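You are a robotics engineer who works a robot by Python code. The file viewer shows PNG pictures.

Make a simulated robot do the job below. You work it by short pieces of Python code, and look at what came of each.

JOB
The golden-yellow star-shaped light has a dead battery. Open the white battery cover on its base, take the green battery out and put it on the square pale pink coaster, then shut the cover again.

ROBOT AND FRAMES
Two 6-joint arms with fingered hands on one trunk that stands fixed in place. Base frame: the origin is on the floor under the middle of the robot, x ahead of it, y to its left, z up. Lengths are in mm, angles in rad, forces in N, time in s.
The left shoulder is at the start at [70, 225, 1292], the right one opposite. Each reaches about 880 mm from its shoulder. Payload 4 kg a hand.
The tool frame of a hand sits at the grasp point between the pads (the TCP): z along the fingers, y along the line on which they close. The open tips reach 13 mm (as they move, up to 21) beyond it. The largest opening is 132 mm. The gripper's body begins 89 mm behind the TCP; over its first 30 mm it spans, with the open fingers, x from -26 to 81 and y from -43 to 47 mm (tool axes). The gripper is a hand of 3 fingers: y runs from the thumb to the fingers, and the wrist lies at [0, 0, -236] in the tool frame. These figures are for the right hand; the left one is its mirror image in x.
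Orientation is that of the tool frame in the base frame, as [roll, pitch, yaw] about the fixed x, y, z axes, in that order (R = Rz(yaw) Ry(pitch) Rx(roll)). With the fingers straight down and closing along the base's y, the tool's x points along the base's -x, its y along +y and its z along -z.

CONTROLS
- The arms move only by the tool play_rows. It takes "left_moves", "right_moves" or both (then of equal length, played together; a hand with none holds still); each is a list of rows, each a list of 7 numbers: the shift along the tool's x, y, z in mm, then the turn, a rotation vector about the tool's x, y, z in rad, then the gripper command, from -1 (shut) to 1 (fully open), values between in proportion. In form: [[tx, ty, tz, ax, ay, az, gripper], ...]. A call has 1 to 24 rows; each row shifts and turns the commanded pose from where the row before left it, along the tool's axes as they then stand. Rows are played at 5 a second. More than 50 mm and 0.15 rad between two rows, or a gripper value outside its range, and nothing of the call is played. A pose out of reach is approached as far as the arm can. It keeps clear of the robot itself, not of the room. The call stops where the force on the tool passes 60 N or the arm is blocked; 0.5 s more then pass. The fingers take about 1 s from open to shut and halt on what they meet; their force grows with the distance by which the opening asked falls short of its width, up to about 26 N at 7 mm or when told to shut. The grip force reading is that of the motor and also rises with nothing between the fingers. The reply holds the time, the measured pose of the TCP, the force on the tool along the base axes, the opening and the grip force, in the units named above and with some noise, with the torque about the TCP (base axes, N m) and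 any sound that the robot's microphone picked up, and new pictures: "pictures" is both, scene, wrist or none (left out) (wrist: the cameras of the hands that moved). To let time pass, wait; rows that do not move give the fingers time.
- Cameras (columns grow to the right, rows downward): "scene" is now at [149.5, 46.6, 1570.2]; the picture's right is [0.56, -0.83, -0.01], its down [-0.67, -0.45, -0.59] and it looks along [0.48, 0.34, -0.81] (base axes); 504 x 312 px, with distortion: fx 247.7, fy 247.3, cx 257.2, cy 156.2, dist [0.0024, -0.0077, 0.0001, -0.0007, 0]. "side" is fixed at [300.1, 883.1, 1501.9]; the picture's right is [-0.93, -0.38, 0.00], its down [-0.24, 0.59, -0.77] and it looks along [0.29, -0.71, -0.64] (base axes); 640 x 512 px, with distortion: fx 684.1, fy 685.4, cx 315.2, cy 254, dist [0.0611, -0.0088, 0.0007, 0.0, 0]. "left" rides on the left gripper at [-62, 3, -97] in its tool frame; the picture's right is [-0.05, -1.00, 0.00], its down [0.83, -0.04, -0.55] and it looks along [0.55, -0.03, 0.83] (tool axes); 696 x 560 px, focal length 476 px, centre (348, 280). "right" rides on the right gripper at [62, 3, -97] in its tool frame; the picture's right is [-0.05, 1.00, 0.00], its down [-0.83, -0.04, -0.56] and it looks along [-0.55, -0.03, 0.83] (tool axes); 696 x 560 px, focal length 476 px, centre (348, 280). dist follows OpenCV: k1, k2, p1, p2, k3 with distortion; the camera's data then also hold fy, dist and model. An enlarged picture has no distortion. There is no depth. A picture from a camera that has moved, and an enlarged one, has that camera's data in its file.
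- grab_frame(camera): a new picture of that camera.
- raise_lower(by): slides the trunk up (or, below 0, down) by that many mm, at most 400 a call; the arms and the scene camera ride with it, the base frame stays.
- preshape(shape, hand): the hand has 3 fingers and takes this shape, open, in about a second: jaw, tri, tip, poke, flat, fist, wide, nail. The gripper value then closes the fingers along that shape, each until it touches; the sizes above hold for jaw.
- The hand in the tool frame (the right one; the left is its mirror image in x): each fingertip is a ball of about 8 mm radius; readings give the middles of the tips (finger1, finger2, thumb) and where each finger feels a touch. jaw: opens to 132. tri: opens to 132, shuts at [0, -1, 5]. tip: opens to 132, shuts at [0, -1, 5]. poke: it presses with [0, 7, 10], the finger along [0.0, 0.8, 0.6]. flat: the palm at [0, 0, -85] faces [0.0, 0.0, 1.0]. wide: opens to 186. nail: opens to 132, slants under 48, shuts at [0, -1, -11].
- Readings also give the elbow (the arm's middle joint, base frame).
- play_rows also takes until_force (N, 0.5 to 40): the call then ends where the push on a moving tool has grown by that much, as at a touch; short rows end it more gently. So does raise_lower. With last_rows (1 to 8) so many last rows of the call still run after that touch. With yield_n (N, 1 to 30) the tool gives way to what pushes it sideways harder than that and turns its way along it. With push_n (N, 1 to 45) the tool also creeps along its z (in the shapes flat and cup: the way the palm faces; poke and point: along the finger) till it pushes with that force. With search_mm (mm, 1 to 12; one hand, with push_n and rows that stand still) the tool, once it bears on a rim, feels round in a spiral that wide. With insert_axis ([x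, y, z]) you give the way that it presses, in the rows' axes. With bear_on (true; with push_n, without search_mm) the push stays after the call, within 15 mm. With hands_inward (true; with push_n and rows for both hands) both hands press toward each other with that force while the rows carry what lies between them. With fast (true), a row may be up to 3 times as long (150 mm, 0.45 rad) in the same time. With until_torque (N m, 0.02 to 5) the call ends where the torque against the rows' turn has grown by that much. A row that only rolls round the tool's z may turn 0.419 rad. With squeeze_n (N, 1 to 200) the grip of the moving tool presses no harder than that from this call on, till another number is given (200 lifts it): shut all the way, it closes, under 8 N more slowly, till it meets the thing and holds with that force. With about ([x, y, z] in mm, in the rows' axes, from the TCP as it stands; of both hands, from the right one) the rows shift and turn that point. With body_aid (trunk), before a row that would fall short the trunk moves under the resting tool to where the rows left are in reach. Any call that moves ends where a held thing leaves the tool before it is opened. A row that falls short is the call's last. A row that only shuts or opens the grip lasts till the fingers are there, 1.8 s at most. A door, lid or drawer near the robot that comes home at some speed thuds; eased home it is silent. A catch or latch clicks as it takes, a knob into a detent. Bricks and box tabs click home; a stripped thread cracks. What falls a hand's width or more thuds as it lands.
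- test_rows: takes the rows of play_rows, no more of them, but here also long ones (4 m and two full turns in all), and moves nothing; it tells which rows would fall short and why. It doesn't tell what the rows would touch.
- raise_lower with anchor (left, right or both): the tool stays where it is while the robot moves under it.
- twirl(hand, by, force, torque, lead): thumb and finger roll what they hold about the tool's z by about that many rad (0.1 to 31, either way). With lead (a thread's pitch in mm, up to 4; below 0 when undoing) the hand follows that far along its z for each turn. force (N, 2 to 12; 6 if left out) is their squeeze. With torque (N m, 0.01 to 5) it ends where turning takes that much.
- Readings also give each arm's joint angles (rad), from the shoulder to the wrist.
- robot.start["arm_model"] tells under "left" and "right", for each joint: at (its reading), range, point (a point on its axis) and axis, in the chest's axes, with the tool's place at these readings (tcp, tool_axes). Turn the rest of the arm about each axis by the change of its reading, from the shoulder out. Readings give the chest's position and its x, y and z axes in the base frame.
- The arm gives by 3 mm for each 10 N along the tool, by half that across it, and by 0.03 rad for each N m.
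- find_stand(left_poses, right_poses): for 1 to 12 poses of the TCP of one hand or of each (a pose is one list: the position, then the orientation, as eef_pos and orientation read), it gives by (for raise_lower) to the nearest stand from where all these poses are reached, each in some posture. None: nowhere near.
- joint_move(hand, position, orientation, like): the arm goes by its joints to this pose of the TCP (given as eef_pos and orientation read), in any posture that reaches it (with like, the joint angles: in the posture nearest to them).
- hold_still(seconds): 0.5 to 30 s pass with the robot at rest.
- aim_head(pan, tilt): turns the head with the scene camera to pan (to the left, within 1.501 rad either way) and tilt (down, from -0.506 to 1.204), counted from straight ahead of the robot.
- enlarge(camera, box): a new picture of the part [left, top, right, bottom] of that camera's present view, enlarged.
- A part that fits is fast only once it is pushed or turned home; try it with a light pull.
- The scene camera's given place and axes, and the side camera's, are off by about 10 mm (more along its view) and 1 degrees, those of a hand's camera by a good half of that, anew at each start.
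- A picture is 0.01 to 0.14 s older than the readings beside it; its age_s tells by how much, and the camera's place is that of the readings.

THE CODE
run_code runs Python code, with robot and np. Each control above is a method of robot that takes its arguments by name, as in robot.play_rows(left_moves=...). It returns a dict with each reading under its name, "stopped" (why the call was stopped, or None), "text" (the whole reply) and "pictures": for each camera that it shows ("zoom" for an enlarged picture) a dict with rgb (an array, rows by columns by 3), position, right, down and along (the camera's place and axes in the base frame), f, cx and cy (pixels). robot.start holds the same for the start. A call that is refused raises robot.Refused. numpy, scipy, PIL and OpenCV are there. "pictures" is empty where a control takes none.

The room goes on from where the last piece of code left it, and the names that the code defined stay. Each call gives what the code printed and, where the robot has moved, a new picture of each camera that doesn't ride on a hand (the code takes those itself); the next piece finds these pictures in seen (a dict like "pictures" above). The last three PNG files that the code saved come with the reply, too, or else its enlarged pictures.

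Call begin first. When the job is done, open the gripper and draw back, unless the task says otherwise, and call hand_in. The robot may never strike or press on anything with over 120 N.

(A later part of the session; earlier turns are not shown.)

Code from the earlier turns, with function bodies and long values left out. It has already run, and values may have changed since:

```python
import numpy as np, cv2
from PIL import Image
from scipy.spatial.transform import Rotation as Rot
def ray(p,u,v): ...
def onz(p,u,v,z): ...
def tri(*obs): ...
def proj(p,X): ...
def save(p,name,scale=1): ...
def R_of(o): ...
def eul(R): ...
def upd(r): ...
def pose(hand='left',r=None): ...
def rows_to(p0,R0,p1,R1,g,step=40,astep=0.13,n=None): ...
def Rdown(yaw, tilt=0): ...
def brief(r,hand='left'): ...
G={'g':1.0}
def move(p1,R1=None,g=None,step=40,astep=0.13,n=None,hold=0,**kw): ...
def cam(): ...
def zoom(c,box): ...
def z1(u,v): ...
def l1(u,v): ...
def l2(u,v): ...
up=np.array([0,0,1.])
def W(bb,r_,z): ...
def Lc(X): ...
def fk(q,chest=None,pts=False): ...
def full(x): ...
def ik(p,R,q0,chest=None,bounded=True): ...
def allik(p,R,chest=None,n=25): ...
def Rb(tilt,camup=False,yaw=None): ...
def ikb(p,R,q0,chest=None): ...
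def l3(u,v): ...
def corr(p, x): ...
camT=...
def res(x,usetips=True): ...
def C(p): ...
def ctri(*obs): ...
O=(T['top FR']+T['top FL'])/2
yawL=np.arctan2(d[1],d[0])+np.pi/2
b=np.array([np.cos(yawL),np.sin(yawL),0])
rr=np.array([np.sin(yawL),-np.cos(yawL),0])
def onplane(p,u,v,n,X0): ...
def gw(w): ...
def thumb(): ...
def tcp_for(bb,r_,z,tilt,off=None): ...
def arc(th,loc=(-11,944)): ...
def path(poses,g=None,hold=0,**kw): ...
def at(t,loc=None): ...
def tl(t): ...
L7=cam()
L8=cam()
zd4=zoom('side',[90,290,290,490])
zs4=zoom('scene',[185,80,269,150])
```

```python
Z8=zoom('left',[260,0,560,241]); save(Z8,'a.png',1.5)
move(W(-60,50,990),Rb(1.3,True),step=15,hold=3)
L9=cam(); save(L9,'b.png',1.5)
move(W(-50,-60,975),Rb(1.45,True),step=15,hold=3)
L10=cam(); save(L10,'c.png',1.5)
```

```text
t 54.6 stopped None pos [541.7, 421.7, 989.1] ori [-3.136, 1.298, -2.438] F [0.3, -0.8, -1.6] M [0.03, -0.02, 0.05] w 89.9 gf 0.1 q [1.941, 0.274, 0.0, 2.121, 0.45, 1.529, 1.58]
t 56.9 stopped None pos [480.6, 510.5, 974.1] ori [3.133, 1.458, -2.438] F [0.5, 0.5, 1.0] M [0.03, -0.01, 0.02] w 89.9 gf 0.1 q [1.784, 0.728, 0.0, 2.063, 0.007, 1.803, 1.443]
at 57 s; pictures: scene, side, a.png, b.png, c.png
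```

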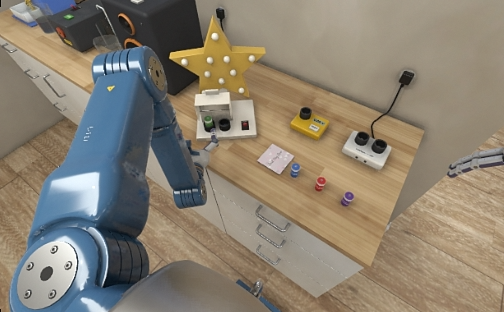

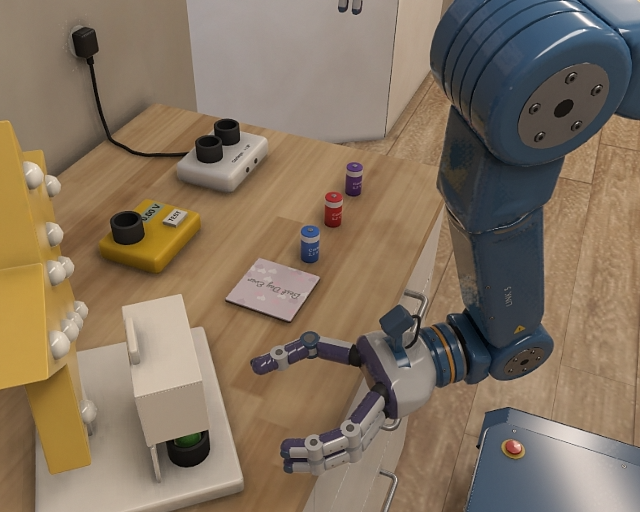

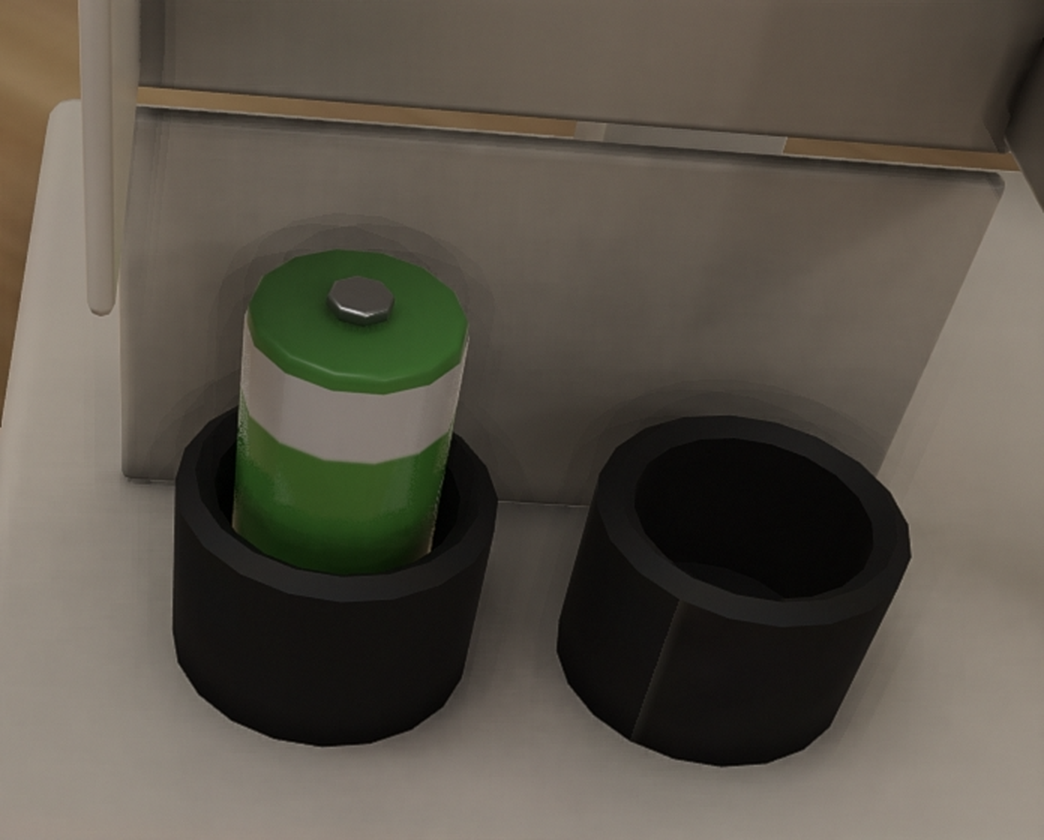

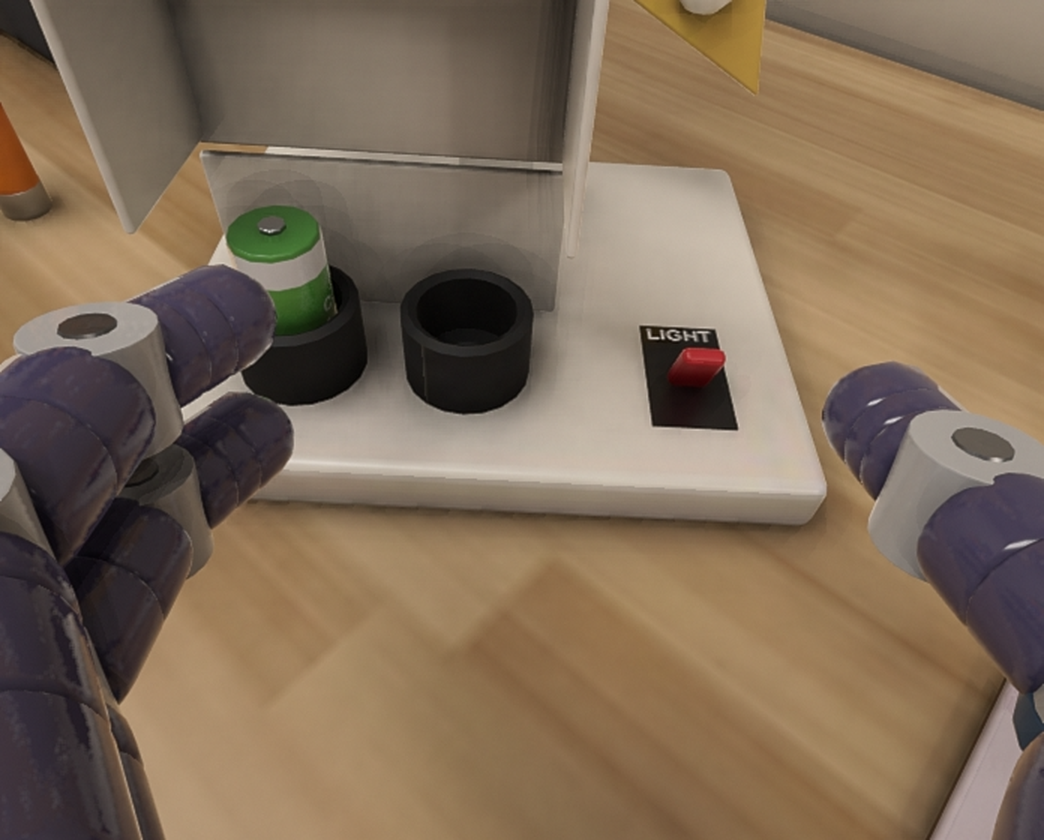

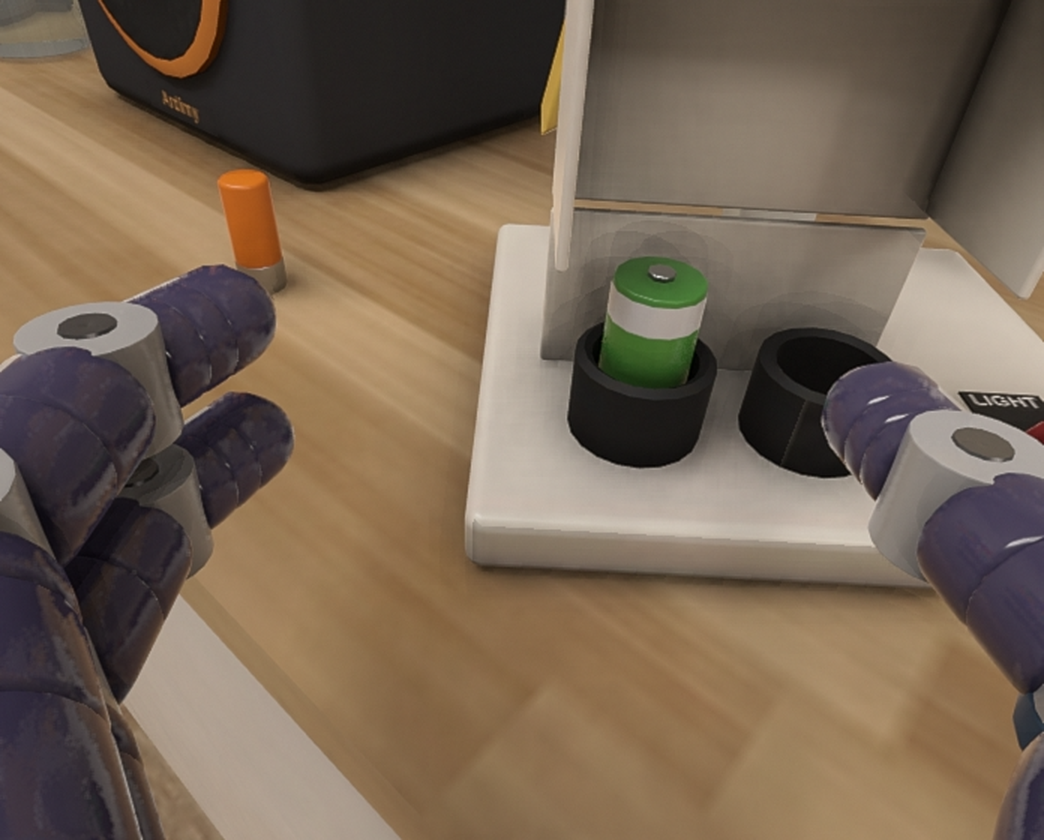

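```python
def ob(p): return lambda u,v:(p,u/1.5,v/1.5)
l8,z8,l9,l10=ob(L8),ob(Z8),ob(L9),ob(L10)
for n,o in {'nub top':[z8(361,297),l9(271,224),l10(661,271)],'bat top':[z8(358,316),l9(273,231),l10(660,280)],
 'L wall corner':[z8(100,314),l9(131,232),l10(561,268)],'R wall corner':[l8(884,164),l9(571,257),l10(1026,297)],
 'back wall top L':[z8(136,108),l9(202,152),l10(573,208)],'back wall top R':[z8(1003,176),l9(563,172),l10(924,229)],
 'R socket top':[z8(754,519),l9(467,312)],'sw BL':[l8(847,240),l9(640,326),l10(959,392)],'sw FL':[l8(887,341),l9(652,426)],
 'back wall bot L':[z8(124,477),l10(542,357)],'orange top':[l10(244,179),(L7,189/1.5,275/1.5)]}.items():
    X,e=ctri(*o);print(n,Lc(X),e)
for z in (927,929,931):
    print(z,[Lc(onz(C(Z8),u/1.5,v/1.5,z)) for u,v in [(176,480),(497,505),(340,600),(596,500),(911,545)]])
print([Lc(onz(C(Z8),u/1.5,v/1.5,953)) for u,v in [(246,310),(469,325),(350,392),(360,250)]])
print([Lc(onz(C(Z8),u/1.5,v/1.5,904)) for u,v in [(173,620),(465,660),(330,746)]])
```

```text
nub top [ 35.97 -27.36 957.81] [0.5, 0.1, 0.4]
bat top [ 35.99 -27.32 955.29] [0.6, 0.2, 0.6]
L wall corner [ 16.14 -55.92 967.01] [0.9, 0.3, 0.7]
R wall corner [ 14.16  55.95 967.54] [0.7, 0.1, 0.6]
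back wall top L [ 60.32 -52.48 964.61] [2.5, 0.5, 2.2]
back wall top R [ 65.64  55.85 961.45] [0.4, 0.2, 0.6]
R socket top [ 35.87  27.78 929.27] [0.1, 0.1]
sw BL [ 60.74  89.09 905.1 ] [0.6, 0.1, 0.6]
sw FL [ 13.    88.52 904.75] [0.1, 0.1]
back wall bot L [ 56.38 -56.34 913.87] [0.4, 0.4]
orange top [ 171.58 -186.23  921.  ] [2.6, 2.6]
927 [array([ 40.28, -48.88, 927.  ]), array([ 38.85,  -6.12, 927.  ]), array([ 18.88, -27.74, 927.  ]), array([ 41.03,   7.57, 927.  ]), array([ 35.37,  50.08, 927.  ])]
929 [array([ 37.77, -48.84, 929.  ]), array([ 36.36,  -6.69, 929.  ]), array([ 16.66, -28.  , 929.  ]), array([ 38.51,   6.81, 929.  ]), array([ 32.92,  48.73, 929.  ])]
931 [array([ 35.25, -48.8 , 931.  ]), array([ 33.86,  -7.25, 931.  ]), array([ 14.44, -28.26, 931.  ]), array([ 35.98,   6.06, 931.  ]), array([ 30.47,  47.37, 931.  ])]
[array([ 39.48, -40.99, 953.  ]), array([ 39.34, -14.12, 953.  ]), array([ 24.82, -28.99, 953.  ]), array([ 53.74, -26.81, 953.  ])]
[array([ 38.45, -48.85, 904.  ]), array([ 33.24,  -7.12, 904.  ]), array([ 15.47, -26.92, 904.  ])]
at 57 s; pictures: none, as the robot has not moved
```

```python
move(W(-70,-10,985),Rb(1.3,True),step=15,hold=1)
r=upd(robot.play_rows(left_moves=[[0,0,0,0,0,0,gw(26)]]*4)); G['g']=gw(26); print(r['left_fingertips'],r['left_width'])
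L11=cam(); save(L11,'a.png',1.5)
zd5=zoom('side',[240,240,480,432]); save(zd5,'b.png',1.5); P11=pose()
r=upd(robot.preshape(shape='nail',hand='left')); print(r['left_fingertips'],r['left_width'])
r=upd(robot.play_rows(left_moves=[[0,0,0,0,0,0,gw(26)]]*6)); print(r['left_fingertips'],r['left_width'])
L12=cam(); save(L12,'c.png',1.5)
```

```text
t 58.4 stopped None pos [496.9, 459.0, 986.0] ori [-3.12, 1.297, -2.419] F [0.1, 0.9, 0.4] M [0.0, 0.01, 0.01] w 89.9 gf 0.1 q [1.941, 0.585, 0.0, 2.206, 0.19, 1.663, 1.447]
[[-12.4, 20.8, 6.5], [11.6, 21.1, 6.1], [0.4, -22.0, 4.1]] 25.3
[[-11.7, 72.0, 6.3], [11.3, 71.4, 5.9], [0.1, -72.7, 5.3]] 122.5
[[-11.9, 20.7, -11.0], [12.3, 21.3, -11.3], [0.5, -21.6, -12.4]] 27.9
at 65 s; pictures: scene, side, a.png, b.png, c.png
```

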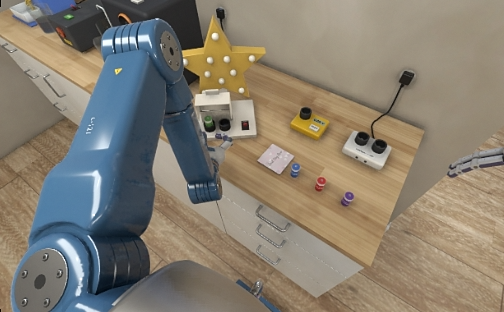

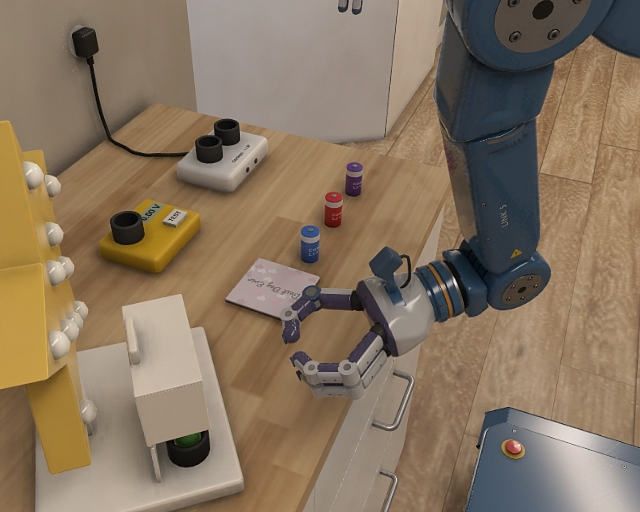

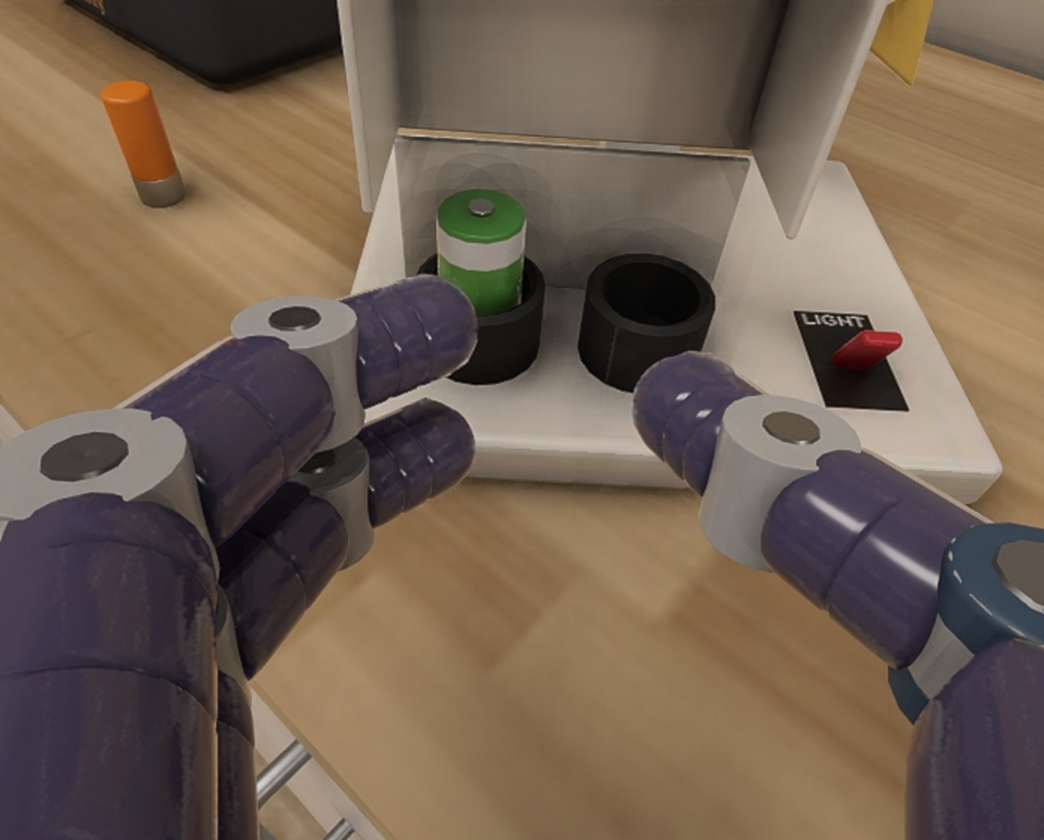

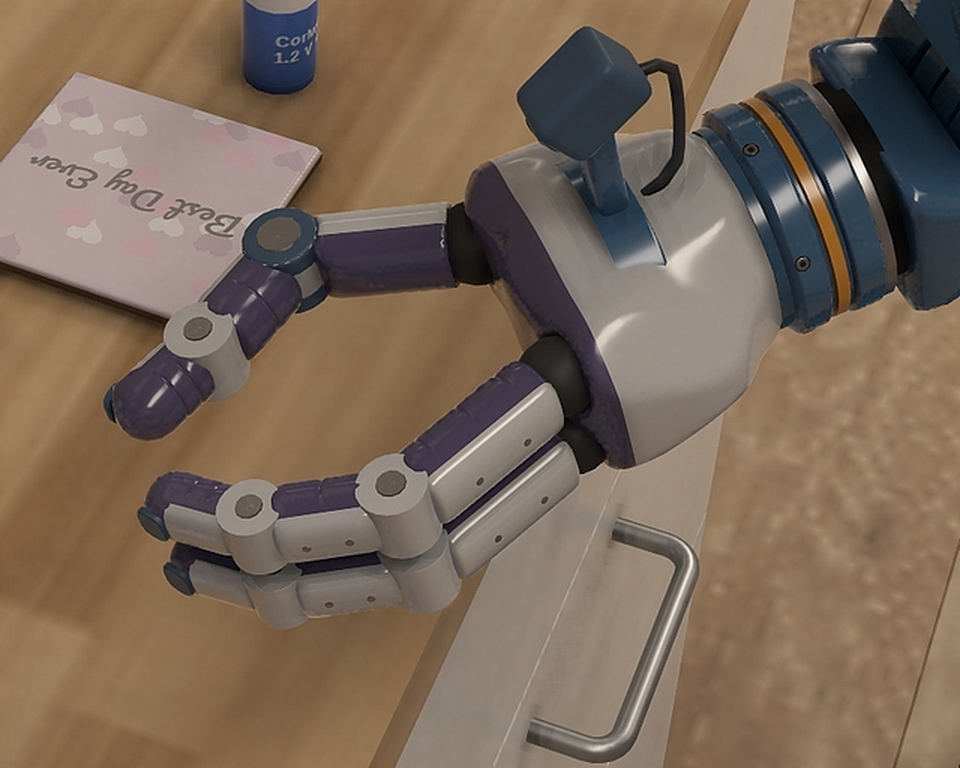

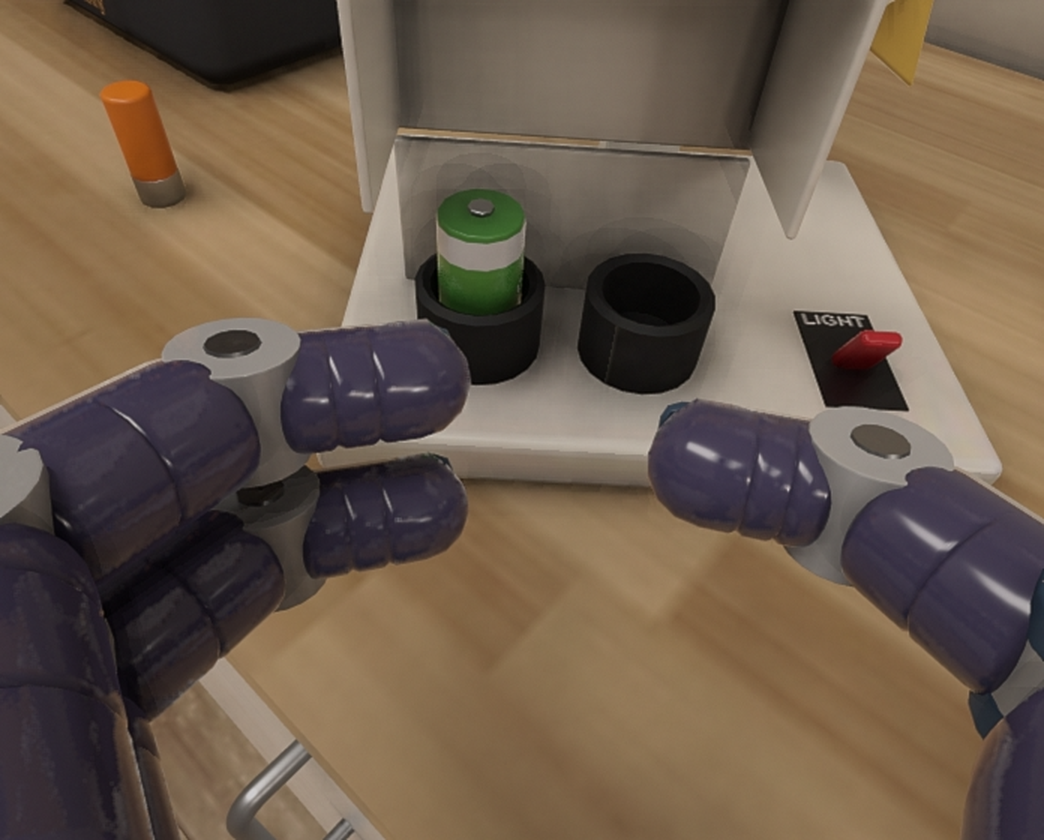

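```python
r=upd(robot.preshape(shape='jaw',hand='left'))
r=upd(robot.play_rows(left_moves=[[0,0,0,0,0,0,gw(42)]]*5)); G['g']=gw(42); print(r['left_fingertips'],r['left_width'])
camN={'position':np.array([-62,3,-97.]),'right':camT['right'],'down':camT['down'],'along':camT['along'],'f':475.5,'cx':348,'cy':280}
cT=C(camN)
ex=np.array([1.,0,0])
def onx(u,v,x): return onplane(cT,u/1.5,v/1.5,ex,ex*x)
for n,(u,v,x) in {'f dist':(294,317,-22.5),'f mid':(85,455,-23.5),'t dist':(791,426,-11),'t mid':(1045,575,-14),'f dist edge':(357,320,-22),'f mid edge':(189,450,-23),'t dist edge':(720,420,-10.5),
   'f dist 33':(271,319,-22.5),'f mid 33':(56,460,-23.5),'t dist 33':(811,430,-11),'f dist 90':(87,325,-22.5),'t dist 90':(979,443,-11)}.items(): print(n,onx(u,v,x))
# side camera into the tool frame
p,R=P11
def side_tool(u,v,x):
    o,d=ray(zd5,u/1.5,v/1.5); o=R.T@(o-p); d=R.T@d; return o+d*(x-o[0])/d[0]
for n,(u,v,x) in {'t tip':(143,407,0),'f tip':(175,500,-12),'f dist':(246,505,-22.5),'f mid':(390,483,-23.5),'f base':(556,372,-12),'t dist':(197,328,-11),'t mid':(278,235,-14),'t base':(470,243,0),'palm L':(603,345,-26),'palm R':(483,165,-20),'cam':(585,92,-66)}.items(): print(n,side_tool(u,v,x))
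```

```text
[[-12.0, 29.4, 4.5], [11.5, 28.9, 5.1], [-0.6, -29.8, 3.8]] 42.5
f dist [-22.5   33.94 -16.03]
f mid [-23.5   43.52 -47.44]
t dist [-11.   -31.26 -18.34]
t mid [-14.   -46.17 -47.81]
f dist edge [-22.    26.32 -15.01]
f mid edge [-23.    35.42 -45.4 ]
t dist edge [-10.5  -22.14 -16.83]
f dist 33 [-22.5   36.54 -16.89]
f mid 33 [-23.5   45.54 -48.32]
t dist 33 [-11.   -33.71 -19.1 ]
f dist 90 [-22.5   57.09 -20.81]
t dist 90 [-11.   -55.69 -20.48]
t tip [  0.   -24.65  11.9 ]
f tip [-12.    17.72  11.94]
f dist [-22.5   36.51  -3.91]
f mid [-23.5   48.66 -36.88]
f base [-12.    29.3  -84.96]
t dist [-11.   -32.18  -8.92]
t mid [-14.   -48.03 -37.74]
t base [  0.   -31.02 -82.79]
palm L [-26.    38.87 -96.13]
palm R [-20.   -35.86 -93.02]
cam [ -66.     -0.87 -116.41]
at 69 s; pictures: scene, side
```

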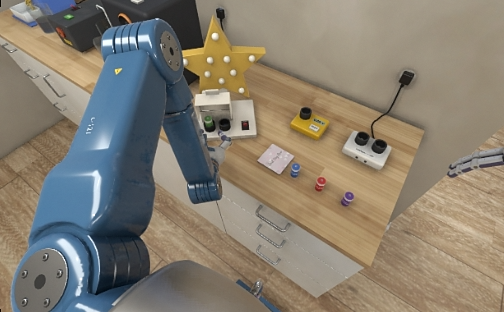

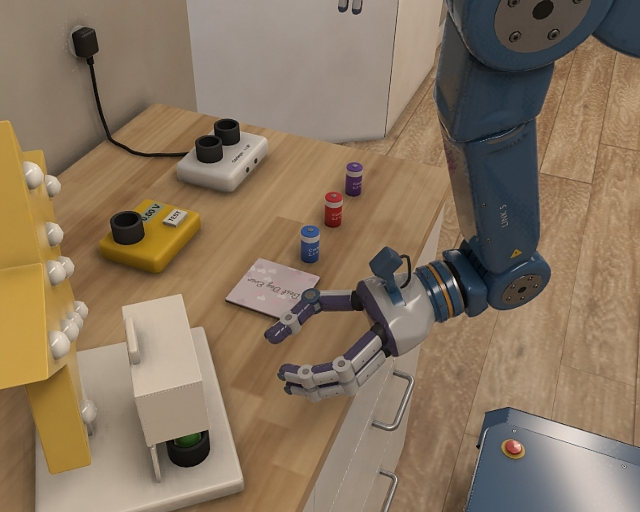

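```python
def seg(a,b_,ra,rb,n=5): 
    return [(*(np.array(a)*(1-t)+np.array(b_)*t),ra*(1-t)+rb*t) for t in np.linspace(0,1,n)]
def hand_spheres(w):
    e=(w-26)/2; out=[];lab=[]
    for x,nm in ((-12,'f-'),(12,'f+')):
        tip=(x,21+e,5.2);d=(x,34+0.72*e,-16-0.15*e);m=(x,44.5+0.5*e,-47-0.1*e);ba=(x,26,-93)
        s=seg(tip,d,8,9.5)+seg(d,m,9.5,11)+seg(m,ba,11,10,6)+[(x,25.5+e,9.5,4)];out+=s;lab+=[nm+str(i) for i in range(len(s))]
    tip=(0,-21.5-e,4);d=(0,-31.5-0.75*e,-18.5);m=(0,-46.5-0.5*e,-48);ba=(0,-29,-92)
    s=seg(tip,d,8.5,10.5)+seg(d,m,10.5,13)+seg(m,ba,13,11,6)+[(0,-27-e,9.5,4)];out+=s;lab+=['t'+str(i) for i in range(len(s))]
    for x in (-14,0,14):
        for y in (-31,-10,10,35):
            for z in (-101,-120,-140): out.append((x,y,z,13));lab.append('palm')
    out.append((-66,2,-110,25));lab.append('cam')
    out.append((0,0,-190,42));lab.append('wrist');out.append((0,0,-236,55));lab.append('wrist');out.append((38,0,-140,20));lab.append('block')
    return np.array(out),lab
def sdbox(P,lo_,hi_):
    c=(np.array(lo_)+hi_)/2;h=(np.array(hi_)-lo_)/2;q=np.abs(P-c)-h
    return np.linalg.norm(np.maximum(q,0),axis=1)+np.minimum(q.max(1),0)
def sdcyl(P,c,rad,z0,z1):
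    q=np.c_[np.linalg.norm(P[:,:2]-c,axis=1)-rad,np.abs(P[:,2]-(z0+z1)/2)-(z1-z0)/2]
    return np.linalg.norm(np.maximum(q,0),axis=1)+np.minimum(q.max(1),0)
H2=np.array([67.5,961.5])
def obst(P,th=95):
    t=np.radians(th);x=P[:,0]-H2[0];y=P[:,2]-H2[1]
    Q=np.c_[x*np.cos(t)-y*np.sin(t)+H2[0],P[:,1],x*np.sin(t)+y*np.cos(t)+H2[1]]
    return {'Lwall':sdbox(Q,(0,-57.5,906),(66.5,-54.3,963)),'Rwall':sdbox(Q,(0,54.3,906),(66.5,57.5,963)),'front':sdbox(Q,(0,-57.5,906),(3,57.5,963)),'top':sdbox(Q,(0,-57.5,960),(69,57.5,963)),
     'tab':sdbox(Q,(-17,-22,952),(0,22,960)),'back':sdbox(P,(65.5,-57.5,904),(69,57.5,961)),'base':sdbox(P,(-17,-74,880),(177,143,904.5)),'sockL':sdcyl(P,(36,-27.6),21.2,904,929.3),'sockR':sdcyl(P,(36,27.6),21.2,904,929.3),
     'switch':sdbox(P,(20,95,904),(42,110,928)),'star':sdbox(P,(106,-130,962),(150,190,1300))}
ML=np.array([b,rr,up])   # world->light (left-handed axes; points only)
def clear(p,R,w,th=95,top=4,skip=()):
    Sp,lab=hand_spheres(w);P=(Sp[:,:3]@R.T+p-O)@ML.T
    out=[]
    for k,d in obst(P,th).items():
        if k in skip: continue
        d=d-Sp[:,3];i=d.argmin();out.append((round(float(d[i]),1),k,lab[i]))
    return sorted(out)[:top]
BAT=np.array([36,-27.5])
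def grasp(psi,tilt,camup,zlow=938.5,back=0,roll=0):
    R=Rb(np.radians(tilt),camup,yawL+np.radians(psi))@Rot.from_euler('z',roll,degrees=True).as_matrix()
    lowx=12 if camup else -12
    h=np.array([np.cos(yawL+np.radians(psi)),np.sin(yawL+np.radians(psi)),0])
    c=W(BAT[0],BAT[1],0)-back*h
    p=c-R@np.array([0,0,4.6]); p[2]=zlow-(R@np.array([lowx,21,5.2]))[2]
    return p,R
for cu in (True,False):
  for tilt in (50,60,70,80):
    for psi in (25,35,45,55):
        p,R=grasp(psi,tilt,cu,back=2)
        print(cu,tilt,psi,'pre',clear(p,R,38,top=2,skip=('sockL',)),'lift',clear(p+[0,0,27],R,24,top=3))
```

```text
True 50 25 pre [(-9.6, 'Lwall', 'f-3'), (6.1, 'Rwall', 't9')] lift [(-7.3, 'Lwall', 'f-4'), (5.5, 'front', 't11'), (9.2, 'Rwall', 't9')]
True 50 35 pre [(-6.6, 'Lwall', 'f-3'), (3.8, 'Rwall', 't12')] lift [(-3.4, 'Lwall', 'f-3'), (-0.7, 'front', 't12'), (6.0, 'Rwall', 't12')]
True 50 45 pre [(-2.4, 'Lwall', 'f-2'), (-0.7, 'Rwall', 't14')] lift [(-7.0, 'front', 't13'), (-1.2, 'Lwall', 'f-16'), (0.5, 'Rwall', 't13')]
True 50 55 pre [(-10.2, 'Rwall', 'palm'), (-9.2, 'front', 'palm')] lift [(-12.8, 'front', 't14'), (-6.0, 'Rwall', 't15'), (1.0, 'Lwall', 'f-16')]
True 60 25 pre [(-8.9, 'Lwall', 'f-3'), (3.8, 'Rwall', 't9')] lift [(-5.6, 'Lwall', 'f-3'), (7.2, 'Rwall', 't9'), (14.0, 'top', 't16')]
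True 60 35 pre [(-4.9, 'Lwall', 'f-2'), (0.4, 'Rwall', 't11')] lift [(-2.0, 'Lwall', 'f-16'), (2.7, 'Rwall', 't11'), (9.9, 'front', 't12')]
True 60 45 pre [(-5.9, 'Rwall', 't13'), (-0.6, 'Lwall', 'f-1')] lift [(-3.5, 'Rwall', 't13'), (-0.4, 'Lwall', 'f-16'), (4.4, 'front', 't13')]
True 60 55 pre [(-12.5, 'Rwall', 't14'), (-2.8, 'back', 't16')] lift [(-12.1, 'Rwall', 't14'), (-2.5, 'front', 'palm'), (2.0, 'Lwall', 'f-16')]
True 70 25 pre [(-6.5, 'Lwall', 'f-2'), (2.3, 'Rwall', 't9')] lift [(-3.8, 'Lwall', 'f-3'), (6.3, 'Rwall', 't9'), (13.8, 'top', 't16')]
True 70 35 pre [(-3.5, 'Lwall', 'f-2'), (-2.2, 'Rwall', 't11')] lift [(-1.1, 'Lwall', 'f-16'), (0.5, 'Rwall', 't11'), (10.1, 'top', 't16')]
True 70 45 pre [(-7.7, 'Rwall', 't12'), (0.1, 'Lwall', 'f-0')] lift [(-6.2, 'Rwall', 't12'), (0.7, 'Lwall', 'f-16'), (6.9, 'top', 't16')]
True 70 55 pre [(-13.0, 'Rwall', 't13'), (-3.0, 'back', 't16')] lift [(-13.0, 'Rwall', 't13'), (3.3, 'Lwall', 'f-16'), (4.2, 'front', 'palm')]
True 80 25 pre [(-5.2, 'Lwall', 'f-2'), (3.7, 'Rwall', 't9')] lift [(-2.0, 'Lwall', 'f-2'), (5.8, 'Rwall', 't9'), (13.7, 'top', 't16')]
True 80 35 pre [(-1.9, 'Lwall', 'f-1'), (-1.7, 'Rwall', 't11')] lift [(-0.5, 'Rwall', 't11'), (-0.1, 'Lwall', 'f-16'), (10.0, 'top', 't16')]
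True 80 45 pre [(-7.2, 'Rwall', 't12'), (0.2, 'back', 't16')] lift [(-8.3, 'Rwall', 't12'), (2.0, 'Lwall', 'f-16'), (6.9, 'top', 't16')]
True 80 55 pre [(-9.0, 'Rwall', 't12'), (-3.2, 'back', 't16')] lift [(-11.2, 'Rwall', 't12'), (4.4, 'top', 't16'), (4.7, 'Lwall', 'f-16')]
False 50 25 pre [(-0.4, 'Lwall', 't3'), (2.8, 'sockR', 'f-0')] lift [(-3.3, 'front', 'f+11'), (-1.5, 'Lwall', 't16'), (8.7, 'top', 'f+16')]
False 50 35 pre [(-0.3, 'back', 'f+16'), (1.9, 'top', 'f+0')] lift [(-9.2, 'front', 'f+12'), (0.5, 'Lwall', 't16'), (5.8, 'Rwall', 'f-11')]
False 50 45 pre [(-3.5, 'back', 'f+16'), (-2.9, 'front', 'palm')] lift [(-10.1, 'front', 'f+12'), (0.4, 'Rwall', 'f-12'), (3.2, 'Lwall', 't16')]
False 50 55 pre [(-11.8, 'Rwall', 'palm'), (-9.5, 'front', 'palm')] lift [(-11.1, 'front', 'f+12'), (-8.3, 'Rwall', 'f-14'), (2.0, 'top', 'f+4')]
False 60 25 pre [(1.7, 'Lwall', 't3'), (3.4, 'sockR', 'f-0')] lift [(-1.7, 'Lwall', 't16'), (5.4, 'front', 'f+11'), (10.1, 'Rwall', 'f-9')]
False 60 35 pre [(0.7, 'Rwall', 'f-11'), (0.7, 'back', 'f+16')] lift [(0.2, 'Lwall', 't16'), (0.9, 'front', 'f+12'), (4.1, 'Rwall', 'f-11')]
False 60 45 pre [(-5.0, 'Rwall', 'f-12'), (-2.6, 'back', 'f+16')] lift [(-4.4, 'front', 'f+13'), (-3.1, 'Rwall', 'f-12'), (2.8, 'Lwall', 't16')]
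False 60 55 pre [(-11.4, 'Rwall', 'f-13'), (-5.0, 'back', 'f+16')] lift [(-10.5, 'front', 'f+14'), (-10.4, 'Rwall', 'f-13'), (3.1, 'top', 'f+16')]
False 70 25 pre [(3.0, 'sockR', 'f-1'), (4.1, 'Lwall', 't3')] lift [(-1.9, 'Lwall', 't16'), (9.7, 'Rwall', 'f-9'), (11.7, 'top', 'f+16')]
False 70 35 pre [(1.9, 'back', 'f+16'), (2.2, 'Rwall', 'f-11')] lift [(0.0, 'Lwall', 't16'), (3.3, 'Rwall', 'f-11'), (8.6, 'top', 'f+16')]
False 70 45 pre [(-5.0, 'Rwall', 'f-12'), (-1.5, 'back', 'f+16')] lift [(-4.8, 'Rwall', 'f-12'), (2.6, 'Lwall', 't16'), (6.1, 'top', 'f+16')]
False 70 55 pre [(-10.1, 'Rwall', 'f+14'), (-4.2, 'back', 'f+16')] lift [(-10.4, 'Rwall', 'f-13'), (2.6, 'front', 'f+14'), (4.2, 'top', 'f+16')]
False 80 25 pre [(2.4, 'sockR', 'f-2'), (6.0, 'Lwall', 't2')] lift [(-2.0, 'Lwall', 't16'), (9.4, 'Rwall', 'f-9'), (13.5, 'top', 'f+16')]
False 80 35 pre [(1.1, 'Rwall', 'f+11'), (2.4, 'sockR', 'f-2')] lift [(-0.1, 'Lwall', 't16'), (2.8, 'Rwall', 'f-11'), (10.2, 'top', 'f+16')]
False 80 45 pre [(-5.2, 'Rwall', 'f+12'), (-0.2, 'back', 'f+16')] lift [(-5.6, 'Rwall', 'f-12'), (2.4, 'Lwall', 't16'), (7.5, 'top', 'f+16')]
False 80 55 pre [(-11.5, 'Rwall', 'f+13'), (-7.2, 'base', 'cam')] lift [(-11.4, 'Rwall', 'f+13'), (5.4, 'top', 'f+16'), (5.6, 'Lwall', 't16')]
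at 69 s; pictures: none, as the robot has not moved
```

```python
def lean_pose(p,R,lift,ang,dirv,shift):
    # lift, then lean the battery about the point of its axis at the rim's height
    ax=np.cross(up,dirv);Q=Rot.from_rotvec(ax*np.radians(ang)).as_matrix()
    piv=W(BAT[0],BAT[1],929.3)
    return piv+Q@(p+[0,0,lift]-piv)+shift*dirv,Q@R
for psi in (22,28,33):
  for tilt in (54,58,62):
    p,R=grasp(psi,tilt,False,zlow=938.3,back=1)
    s=f'{psi} {tilt} pre {clear(p,R,36,top=2,skip=("sockL",))}'
    for da in (35,55):
        dv=np.cos(np.radians(da))*rr-np.sin(np.radians(da))*b
        m=min(clear(*lean_pose(p,R,l,min(8,l*0.5),dv,min(1.5,l*0.2)),24,top=1,skip=('sockL',))[0]+(l,) for l in (4,8,12,16,20,24,29))
        s+=f' | {da} {m}'
    print(s)
p0,R0=pose()
move(W(-80,10,1000),Rb(1.2,True),step=15)
r=upd(robot.play_rows(left_moves=[[0,0,0,0,0,np.pi/14,G['g']]]*14+[[0,0,0,0,0,0,G['g']]]*2)); brief(r)
```

```text
22 54 pre [(-0.9, 'Lwall', 't4'), (3.5, 'sockR', 'f-0')] | 35 (-0.6, 'Lwall', 't3', 4) | 55 (-0.7, 'Lwall', 't3', 4)
22 58 pre [(0.1, 'Lwall', 't3'), (3.7, 'sockR', 'f-0')] | 35 (0.1, 'Lwall', 't3', 4) | 55 (0.0, 'Lwall', 't3', 4)
22 62 pre [(0.9, 'Lwall', 't3'), (3.6, 'sockR', 'f-1')] | 35 (0.8, 'Lwall', 't3', 4) | 55 (0.8, 'Lwall', 't3', 4)
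28 54 pre [(1.2, 'Lwall', 't3'), (2.3, 'back', 'f+16')] | 35 (2.3, 'Lwall', 't3', 4) | 55 (2.2, 'Lwall', 't3', 4)
28 58 pre [(2.0, 'Lwall', 't3'), (2.8, 'back', 'f+16')] | 35 (2.4, 'Rwall', 'f-9', 24) | 55 (2.2, 'Lwall', 't16', 20)
28 62 pre [(2.9, 'Lwall', 't3'), (3.3, 'back', 'f+16')] | 35 (2.5, 'Rwall', 'f-9', 24) | 55 (2.2, 'Lwall', 't16', 20)
33 54 pre [(0.5, 'back', 'f+16'), (2.5, 'top', 'f+0')] | 35 (-1.5, 'Rwall', 'f-9', 29) | 55 (1.7, 'Rwall', 'f-9', 24)
33 58 pre [(0.9, 'back', 'f+16'), (2.5, 'top', 'f+16')] | 35 (-1.8, 'Rwall', 'f-9', 29) | 55 (1.4, 'Rwall', 'f-9', 24)
33 62 pre [(1.4, 'back', 'f+16'), (2.3, 'top', 'f+16')] | 35 (-1.9, 'Rwall', 'f-9', 29) | 55 (1.2, 'Rwall', 'f-9', 20)
t 69.5 stopped None pos [502.5, 437.8, 999.9] ori [3.141, 1.195, -2.439] F [0.1, -0.1, 0.4] M [-0.03, 0.0, 0.01] w 42.5 gf 0.1 q [2.063, 0.529, 0.0, 2.276, 0.29, 1.534, 1.419]
t 72.8 stopped None pos [504.7, 439.4, 999.8] ori [-3.135, -1.194, 0.699] F [-0.7, 0.7, 0.1] M [-0.03, 0.0, 0.03] w 42.5 gf 0.0 q [2.066, 0.529, 0.0, 2.272, 0.295, 1.527, -1.728]
at 73 s; pictures: scene, side
```

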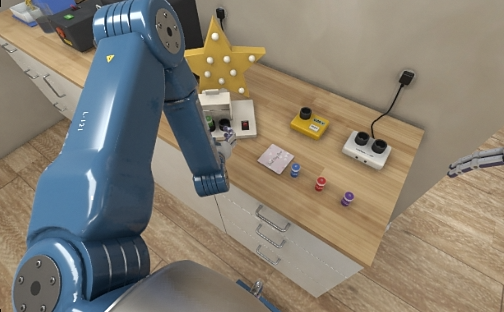

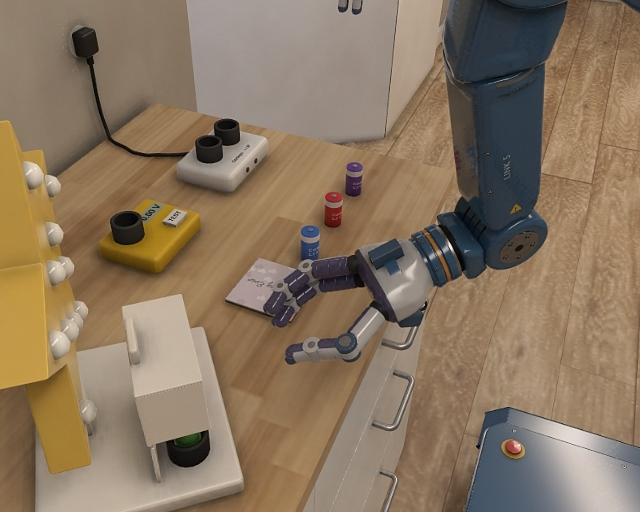

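```python
PSI,TILT=28,58
pg,Rg=grasp(PSI,TILT,False,zlow=938.3,back=1)
hd=np.array([np.cos(yawL+np.radians(PSI)),np.sin(yawL+np.radians(PSI)),0]); sd=np.cross(hd,up)
for k in (60,45,30,20,10,5,0): print(k,clear(pg-k*hd+up*k*0.15,Rg,37,top=3))
pre=pg-60*hd+up*9
print(robot.test_rows(left_moves=rows_to(*pose(),pre,Rg,G['g']))['text'])
move(pre-20*hd+up*10,Rg,step=15,astep=0.07,hold=1)
move(pre,Rg,step=8,hold=3,g=gw(37))
L13=cam(); save(L13,'a.png',1.5)
print(Lc(pose()[0]),Lc(pre))
save(zoom('side',[100,260,380,484]),'c.png',1.5)
```

```text
60 [(18.1, 'Rwall', 'f+4'), (21.5, 'sockR', 'f-16'), (34.8, 'base', 'f-0')]
45 [(11.3, 'sockR', 'f-16'), (12.3, 'Rwall', 'f+6'), (32.1, 'Lwall', 't0')]
30 [(6.0, 'sockR', 'f-0'), (6.9, 'Rwall', 'f+8'), (19.5, 'Lwall', 't0')]
20 [(3.8, 'Rwall', 'f+9'), (4.0, 'sockR', 'f-0'), (12.5, 'sockL', 'f-0')]
10 [(2.8, 'sockR', 'f-0'), (3.0, 'Rwall', 'f-9'), (6.7, 'sockL', 'f-0')]
5 [(3.0, 'sockR', 'f-0'), (3.1, 'Rwall', 'f-9'), (4.6, 'sockL', 'f-0')]
0 [(2.0, 'Lwall', 't3'), (2.5, 'back', 'f+16'), (3.0, 'sockL', 'f-0')]
every row is in reach
left fingertips at the last pose, as now bent (base frame): [[568.0, 468.0, 947.0], [573.0, 480.0, 968.0], [516.0, 495.0, 958.0]]
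t 75.0 stopped None pos [535.3, 462.4, 970.5] ori [3.14, -1.015, 1.189] F [-0.9, -0.9, 0.6] M [0.03, -0.03, 0.0] w 42.6 gf 0.0 q [2.056, 0.213, 0.0, 1.918, 1.077, 1.04, -1.737]
t 76.2 stopped None pos [543.4, 481.3, 959.7] ori [3.135, -1.013, 1.199] F [-1.0, -0.8, -0.5] M [0.0, -0.01, 0.0] w 37.3 gf 0.1 q [2.023, 0.271, 0.0, 1.854, 1.045, 1.033, -1.772]
[-21.35   3.41 959.7 ] [-21.3    2.97 960.23]
at 76 s; pictures: scene, side, a.png, c.png
```

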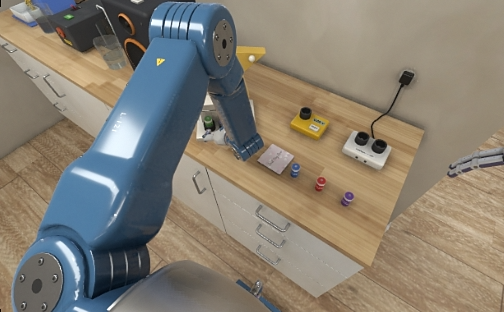

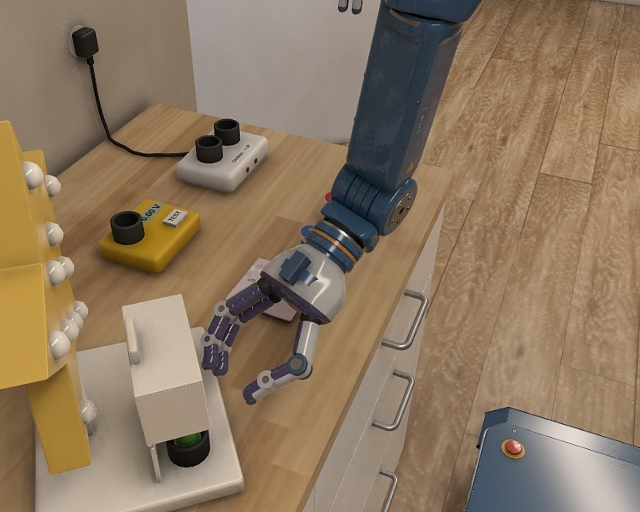

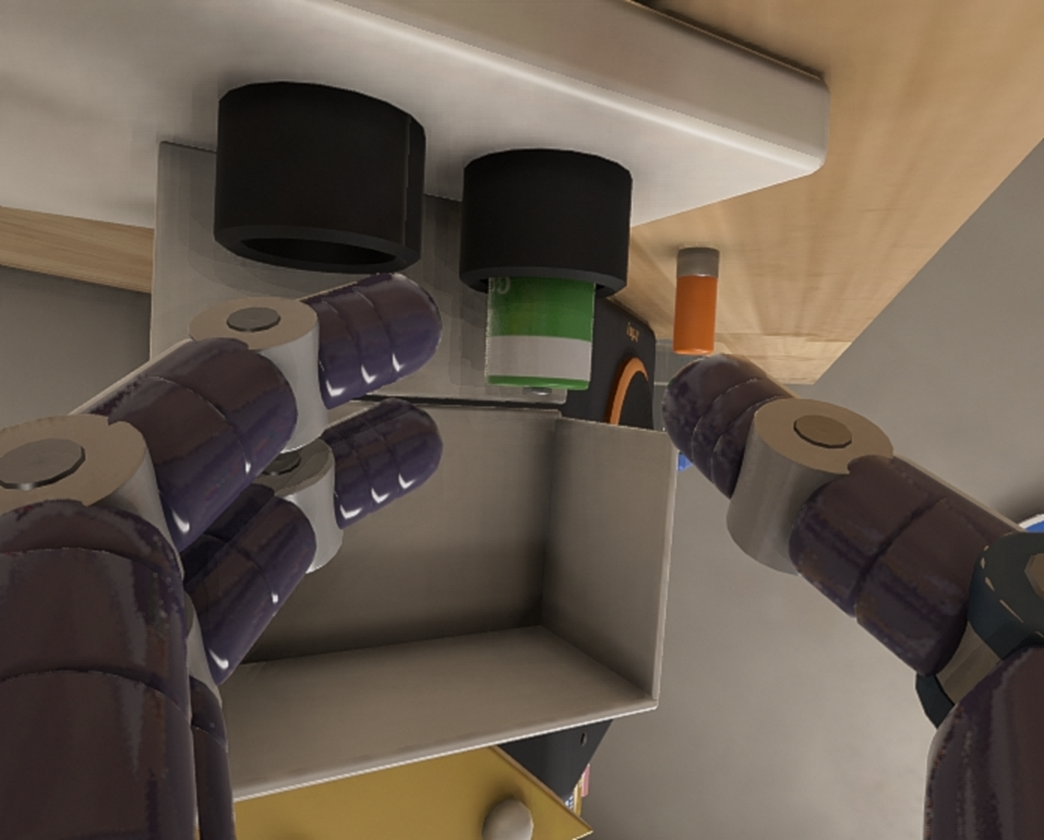

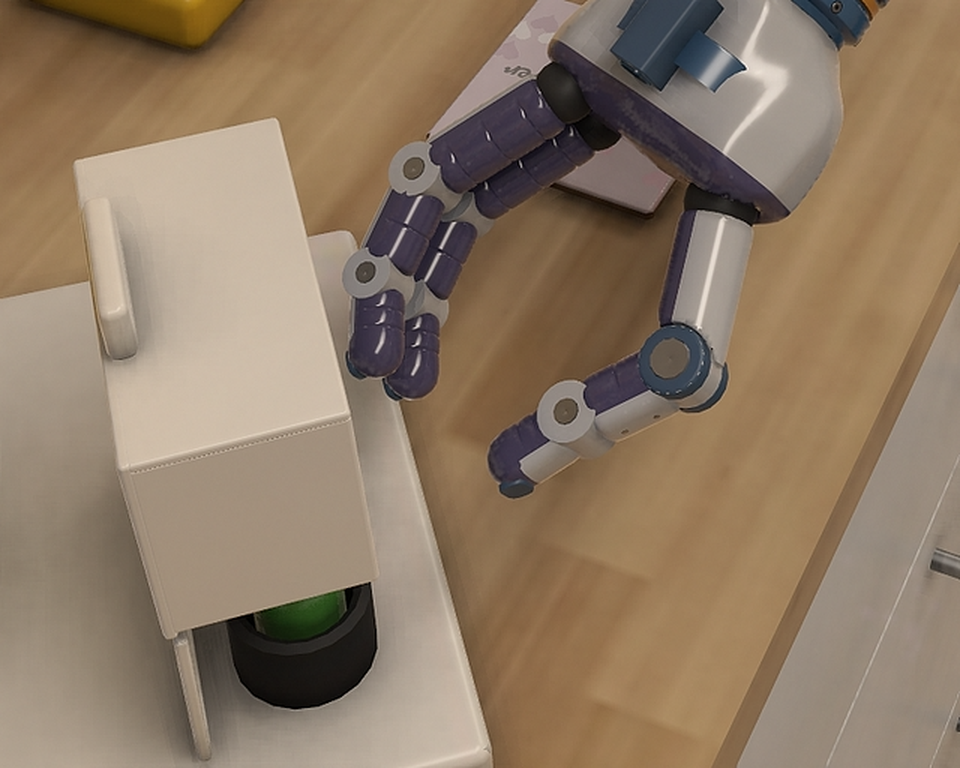

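```python
def overlay(p,name,scale=1.5,extra=(),flip=False):
    im=cv2.resize(p['rgb'],None,fx=scale,fy=scale,interpolation=cv2.INTER_CUBIC).copy();c=C(p)
    def pl(pts,col):
        q=np.array([proj(c,X)*scale for X in pts]);cv2.polylines(im,[np.round(q*16).astype(np.int32)],False,col,1,cv2.LINE_AA,4)
    t=np.linspace(0,2*np.pi,40)
    for cc,rad,z in [((36,-27.6),21.1,929.3),((36,-27.6),21.1,904.5),((36,27.6),21.1,929.3),(BAT,13.1,955)]:
        pl([W(cc[0]+rad*np.cos(a),cc[1]+rad*np.sin(a),z) for a in t],(255,0,0))
    def cov(bb,r_,z,th=95):
        t=np.radians(th);x,y=bb-H2[0],z-H2[1];return W(H2[0]+x*np.cos(t)+y*np.sin(t),r_,H2[1]-x*np.sin(t)+y*np.cos(t))
    for r_ in (-54.3,54.3): pl([cov(66,r_,960),cov(66,r_,906),cov(0,r_,906),cov(0,r_,963)],(0,255,255))
    pl([cov(0,-57,906),cov(0,57,906)],(0,255,255))
    for e in extra: pl(e,(255,255,0))
    if flip: im=im[::-1,::-1]
    Image.fromarray(im).save(name)
Z13=zoom('left',[200,70,500,311]); overlay(Z13,'a.png'); overlay(L13,'b.png')
```

```text
at 76 s; pictures: a.png, b.png
```

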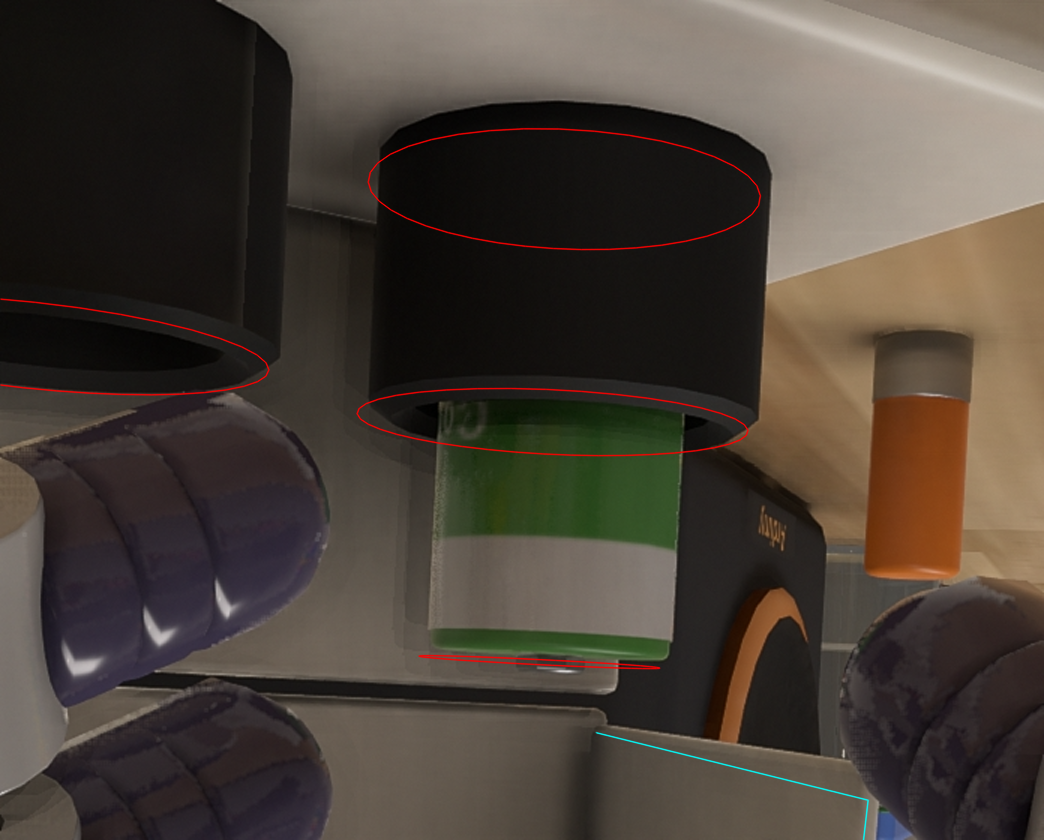

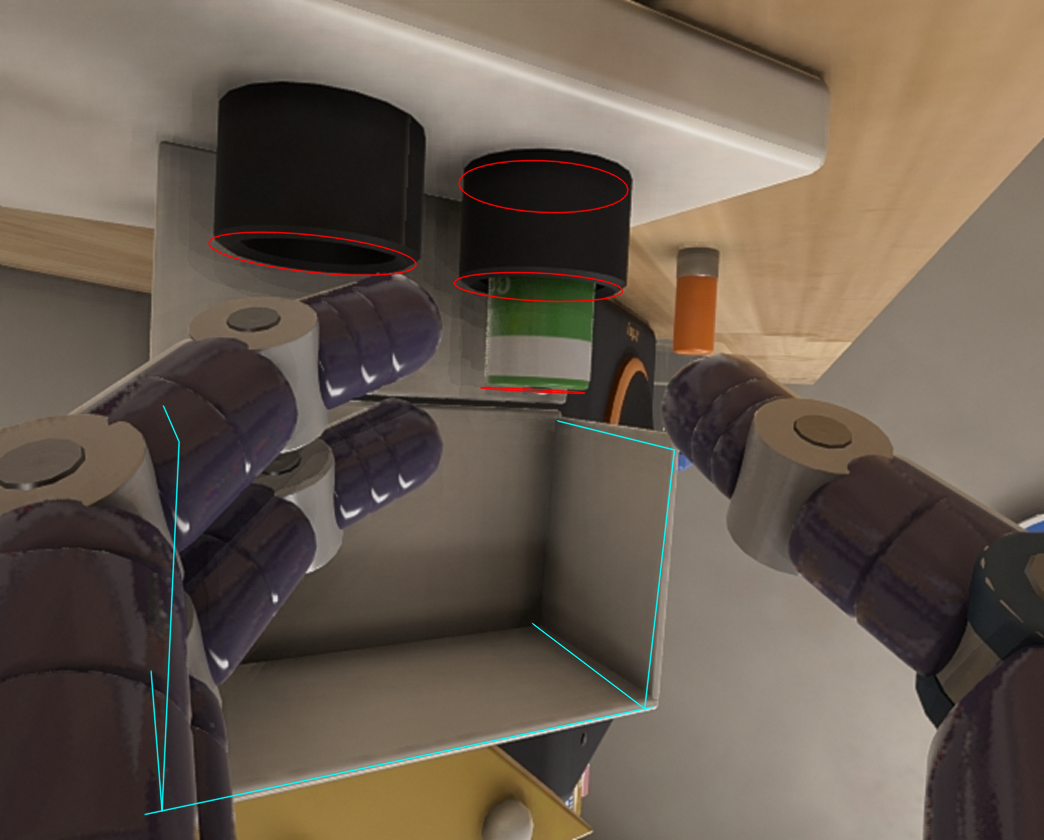

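```python
move(pg-40*hd+up*4-sd*8,Rg,step=6,hold=3,until_force=3)
L14=cam(); overlay(L14,'b.png')
Z14=zoom('left',[200,70,500,311]); save(Z14,'a.png',1.5)
```

```text
t 77.8 stopped None pos [543.6, 503.7, 955.3] ori [-3.137, -1.017, 1.187] F [0.5, 0.4, 0.6] M [-0.02, 0.01, -0.01] w 37.0 gf 0.2 q [2.007, 0.344, 0.0, 1.822, 0.988, 1.04, -1.805]
at 78 s; pictures: scene, side, b.png, a.png
```

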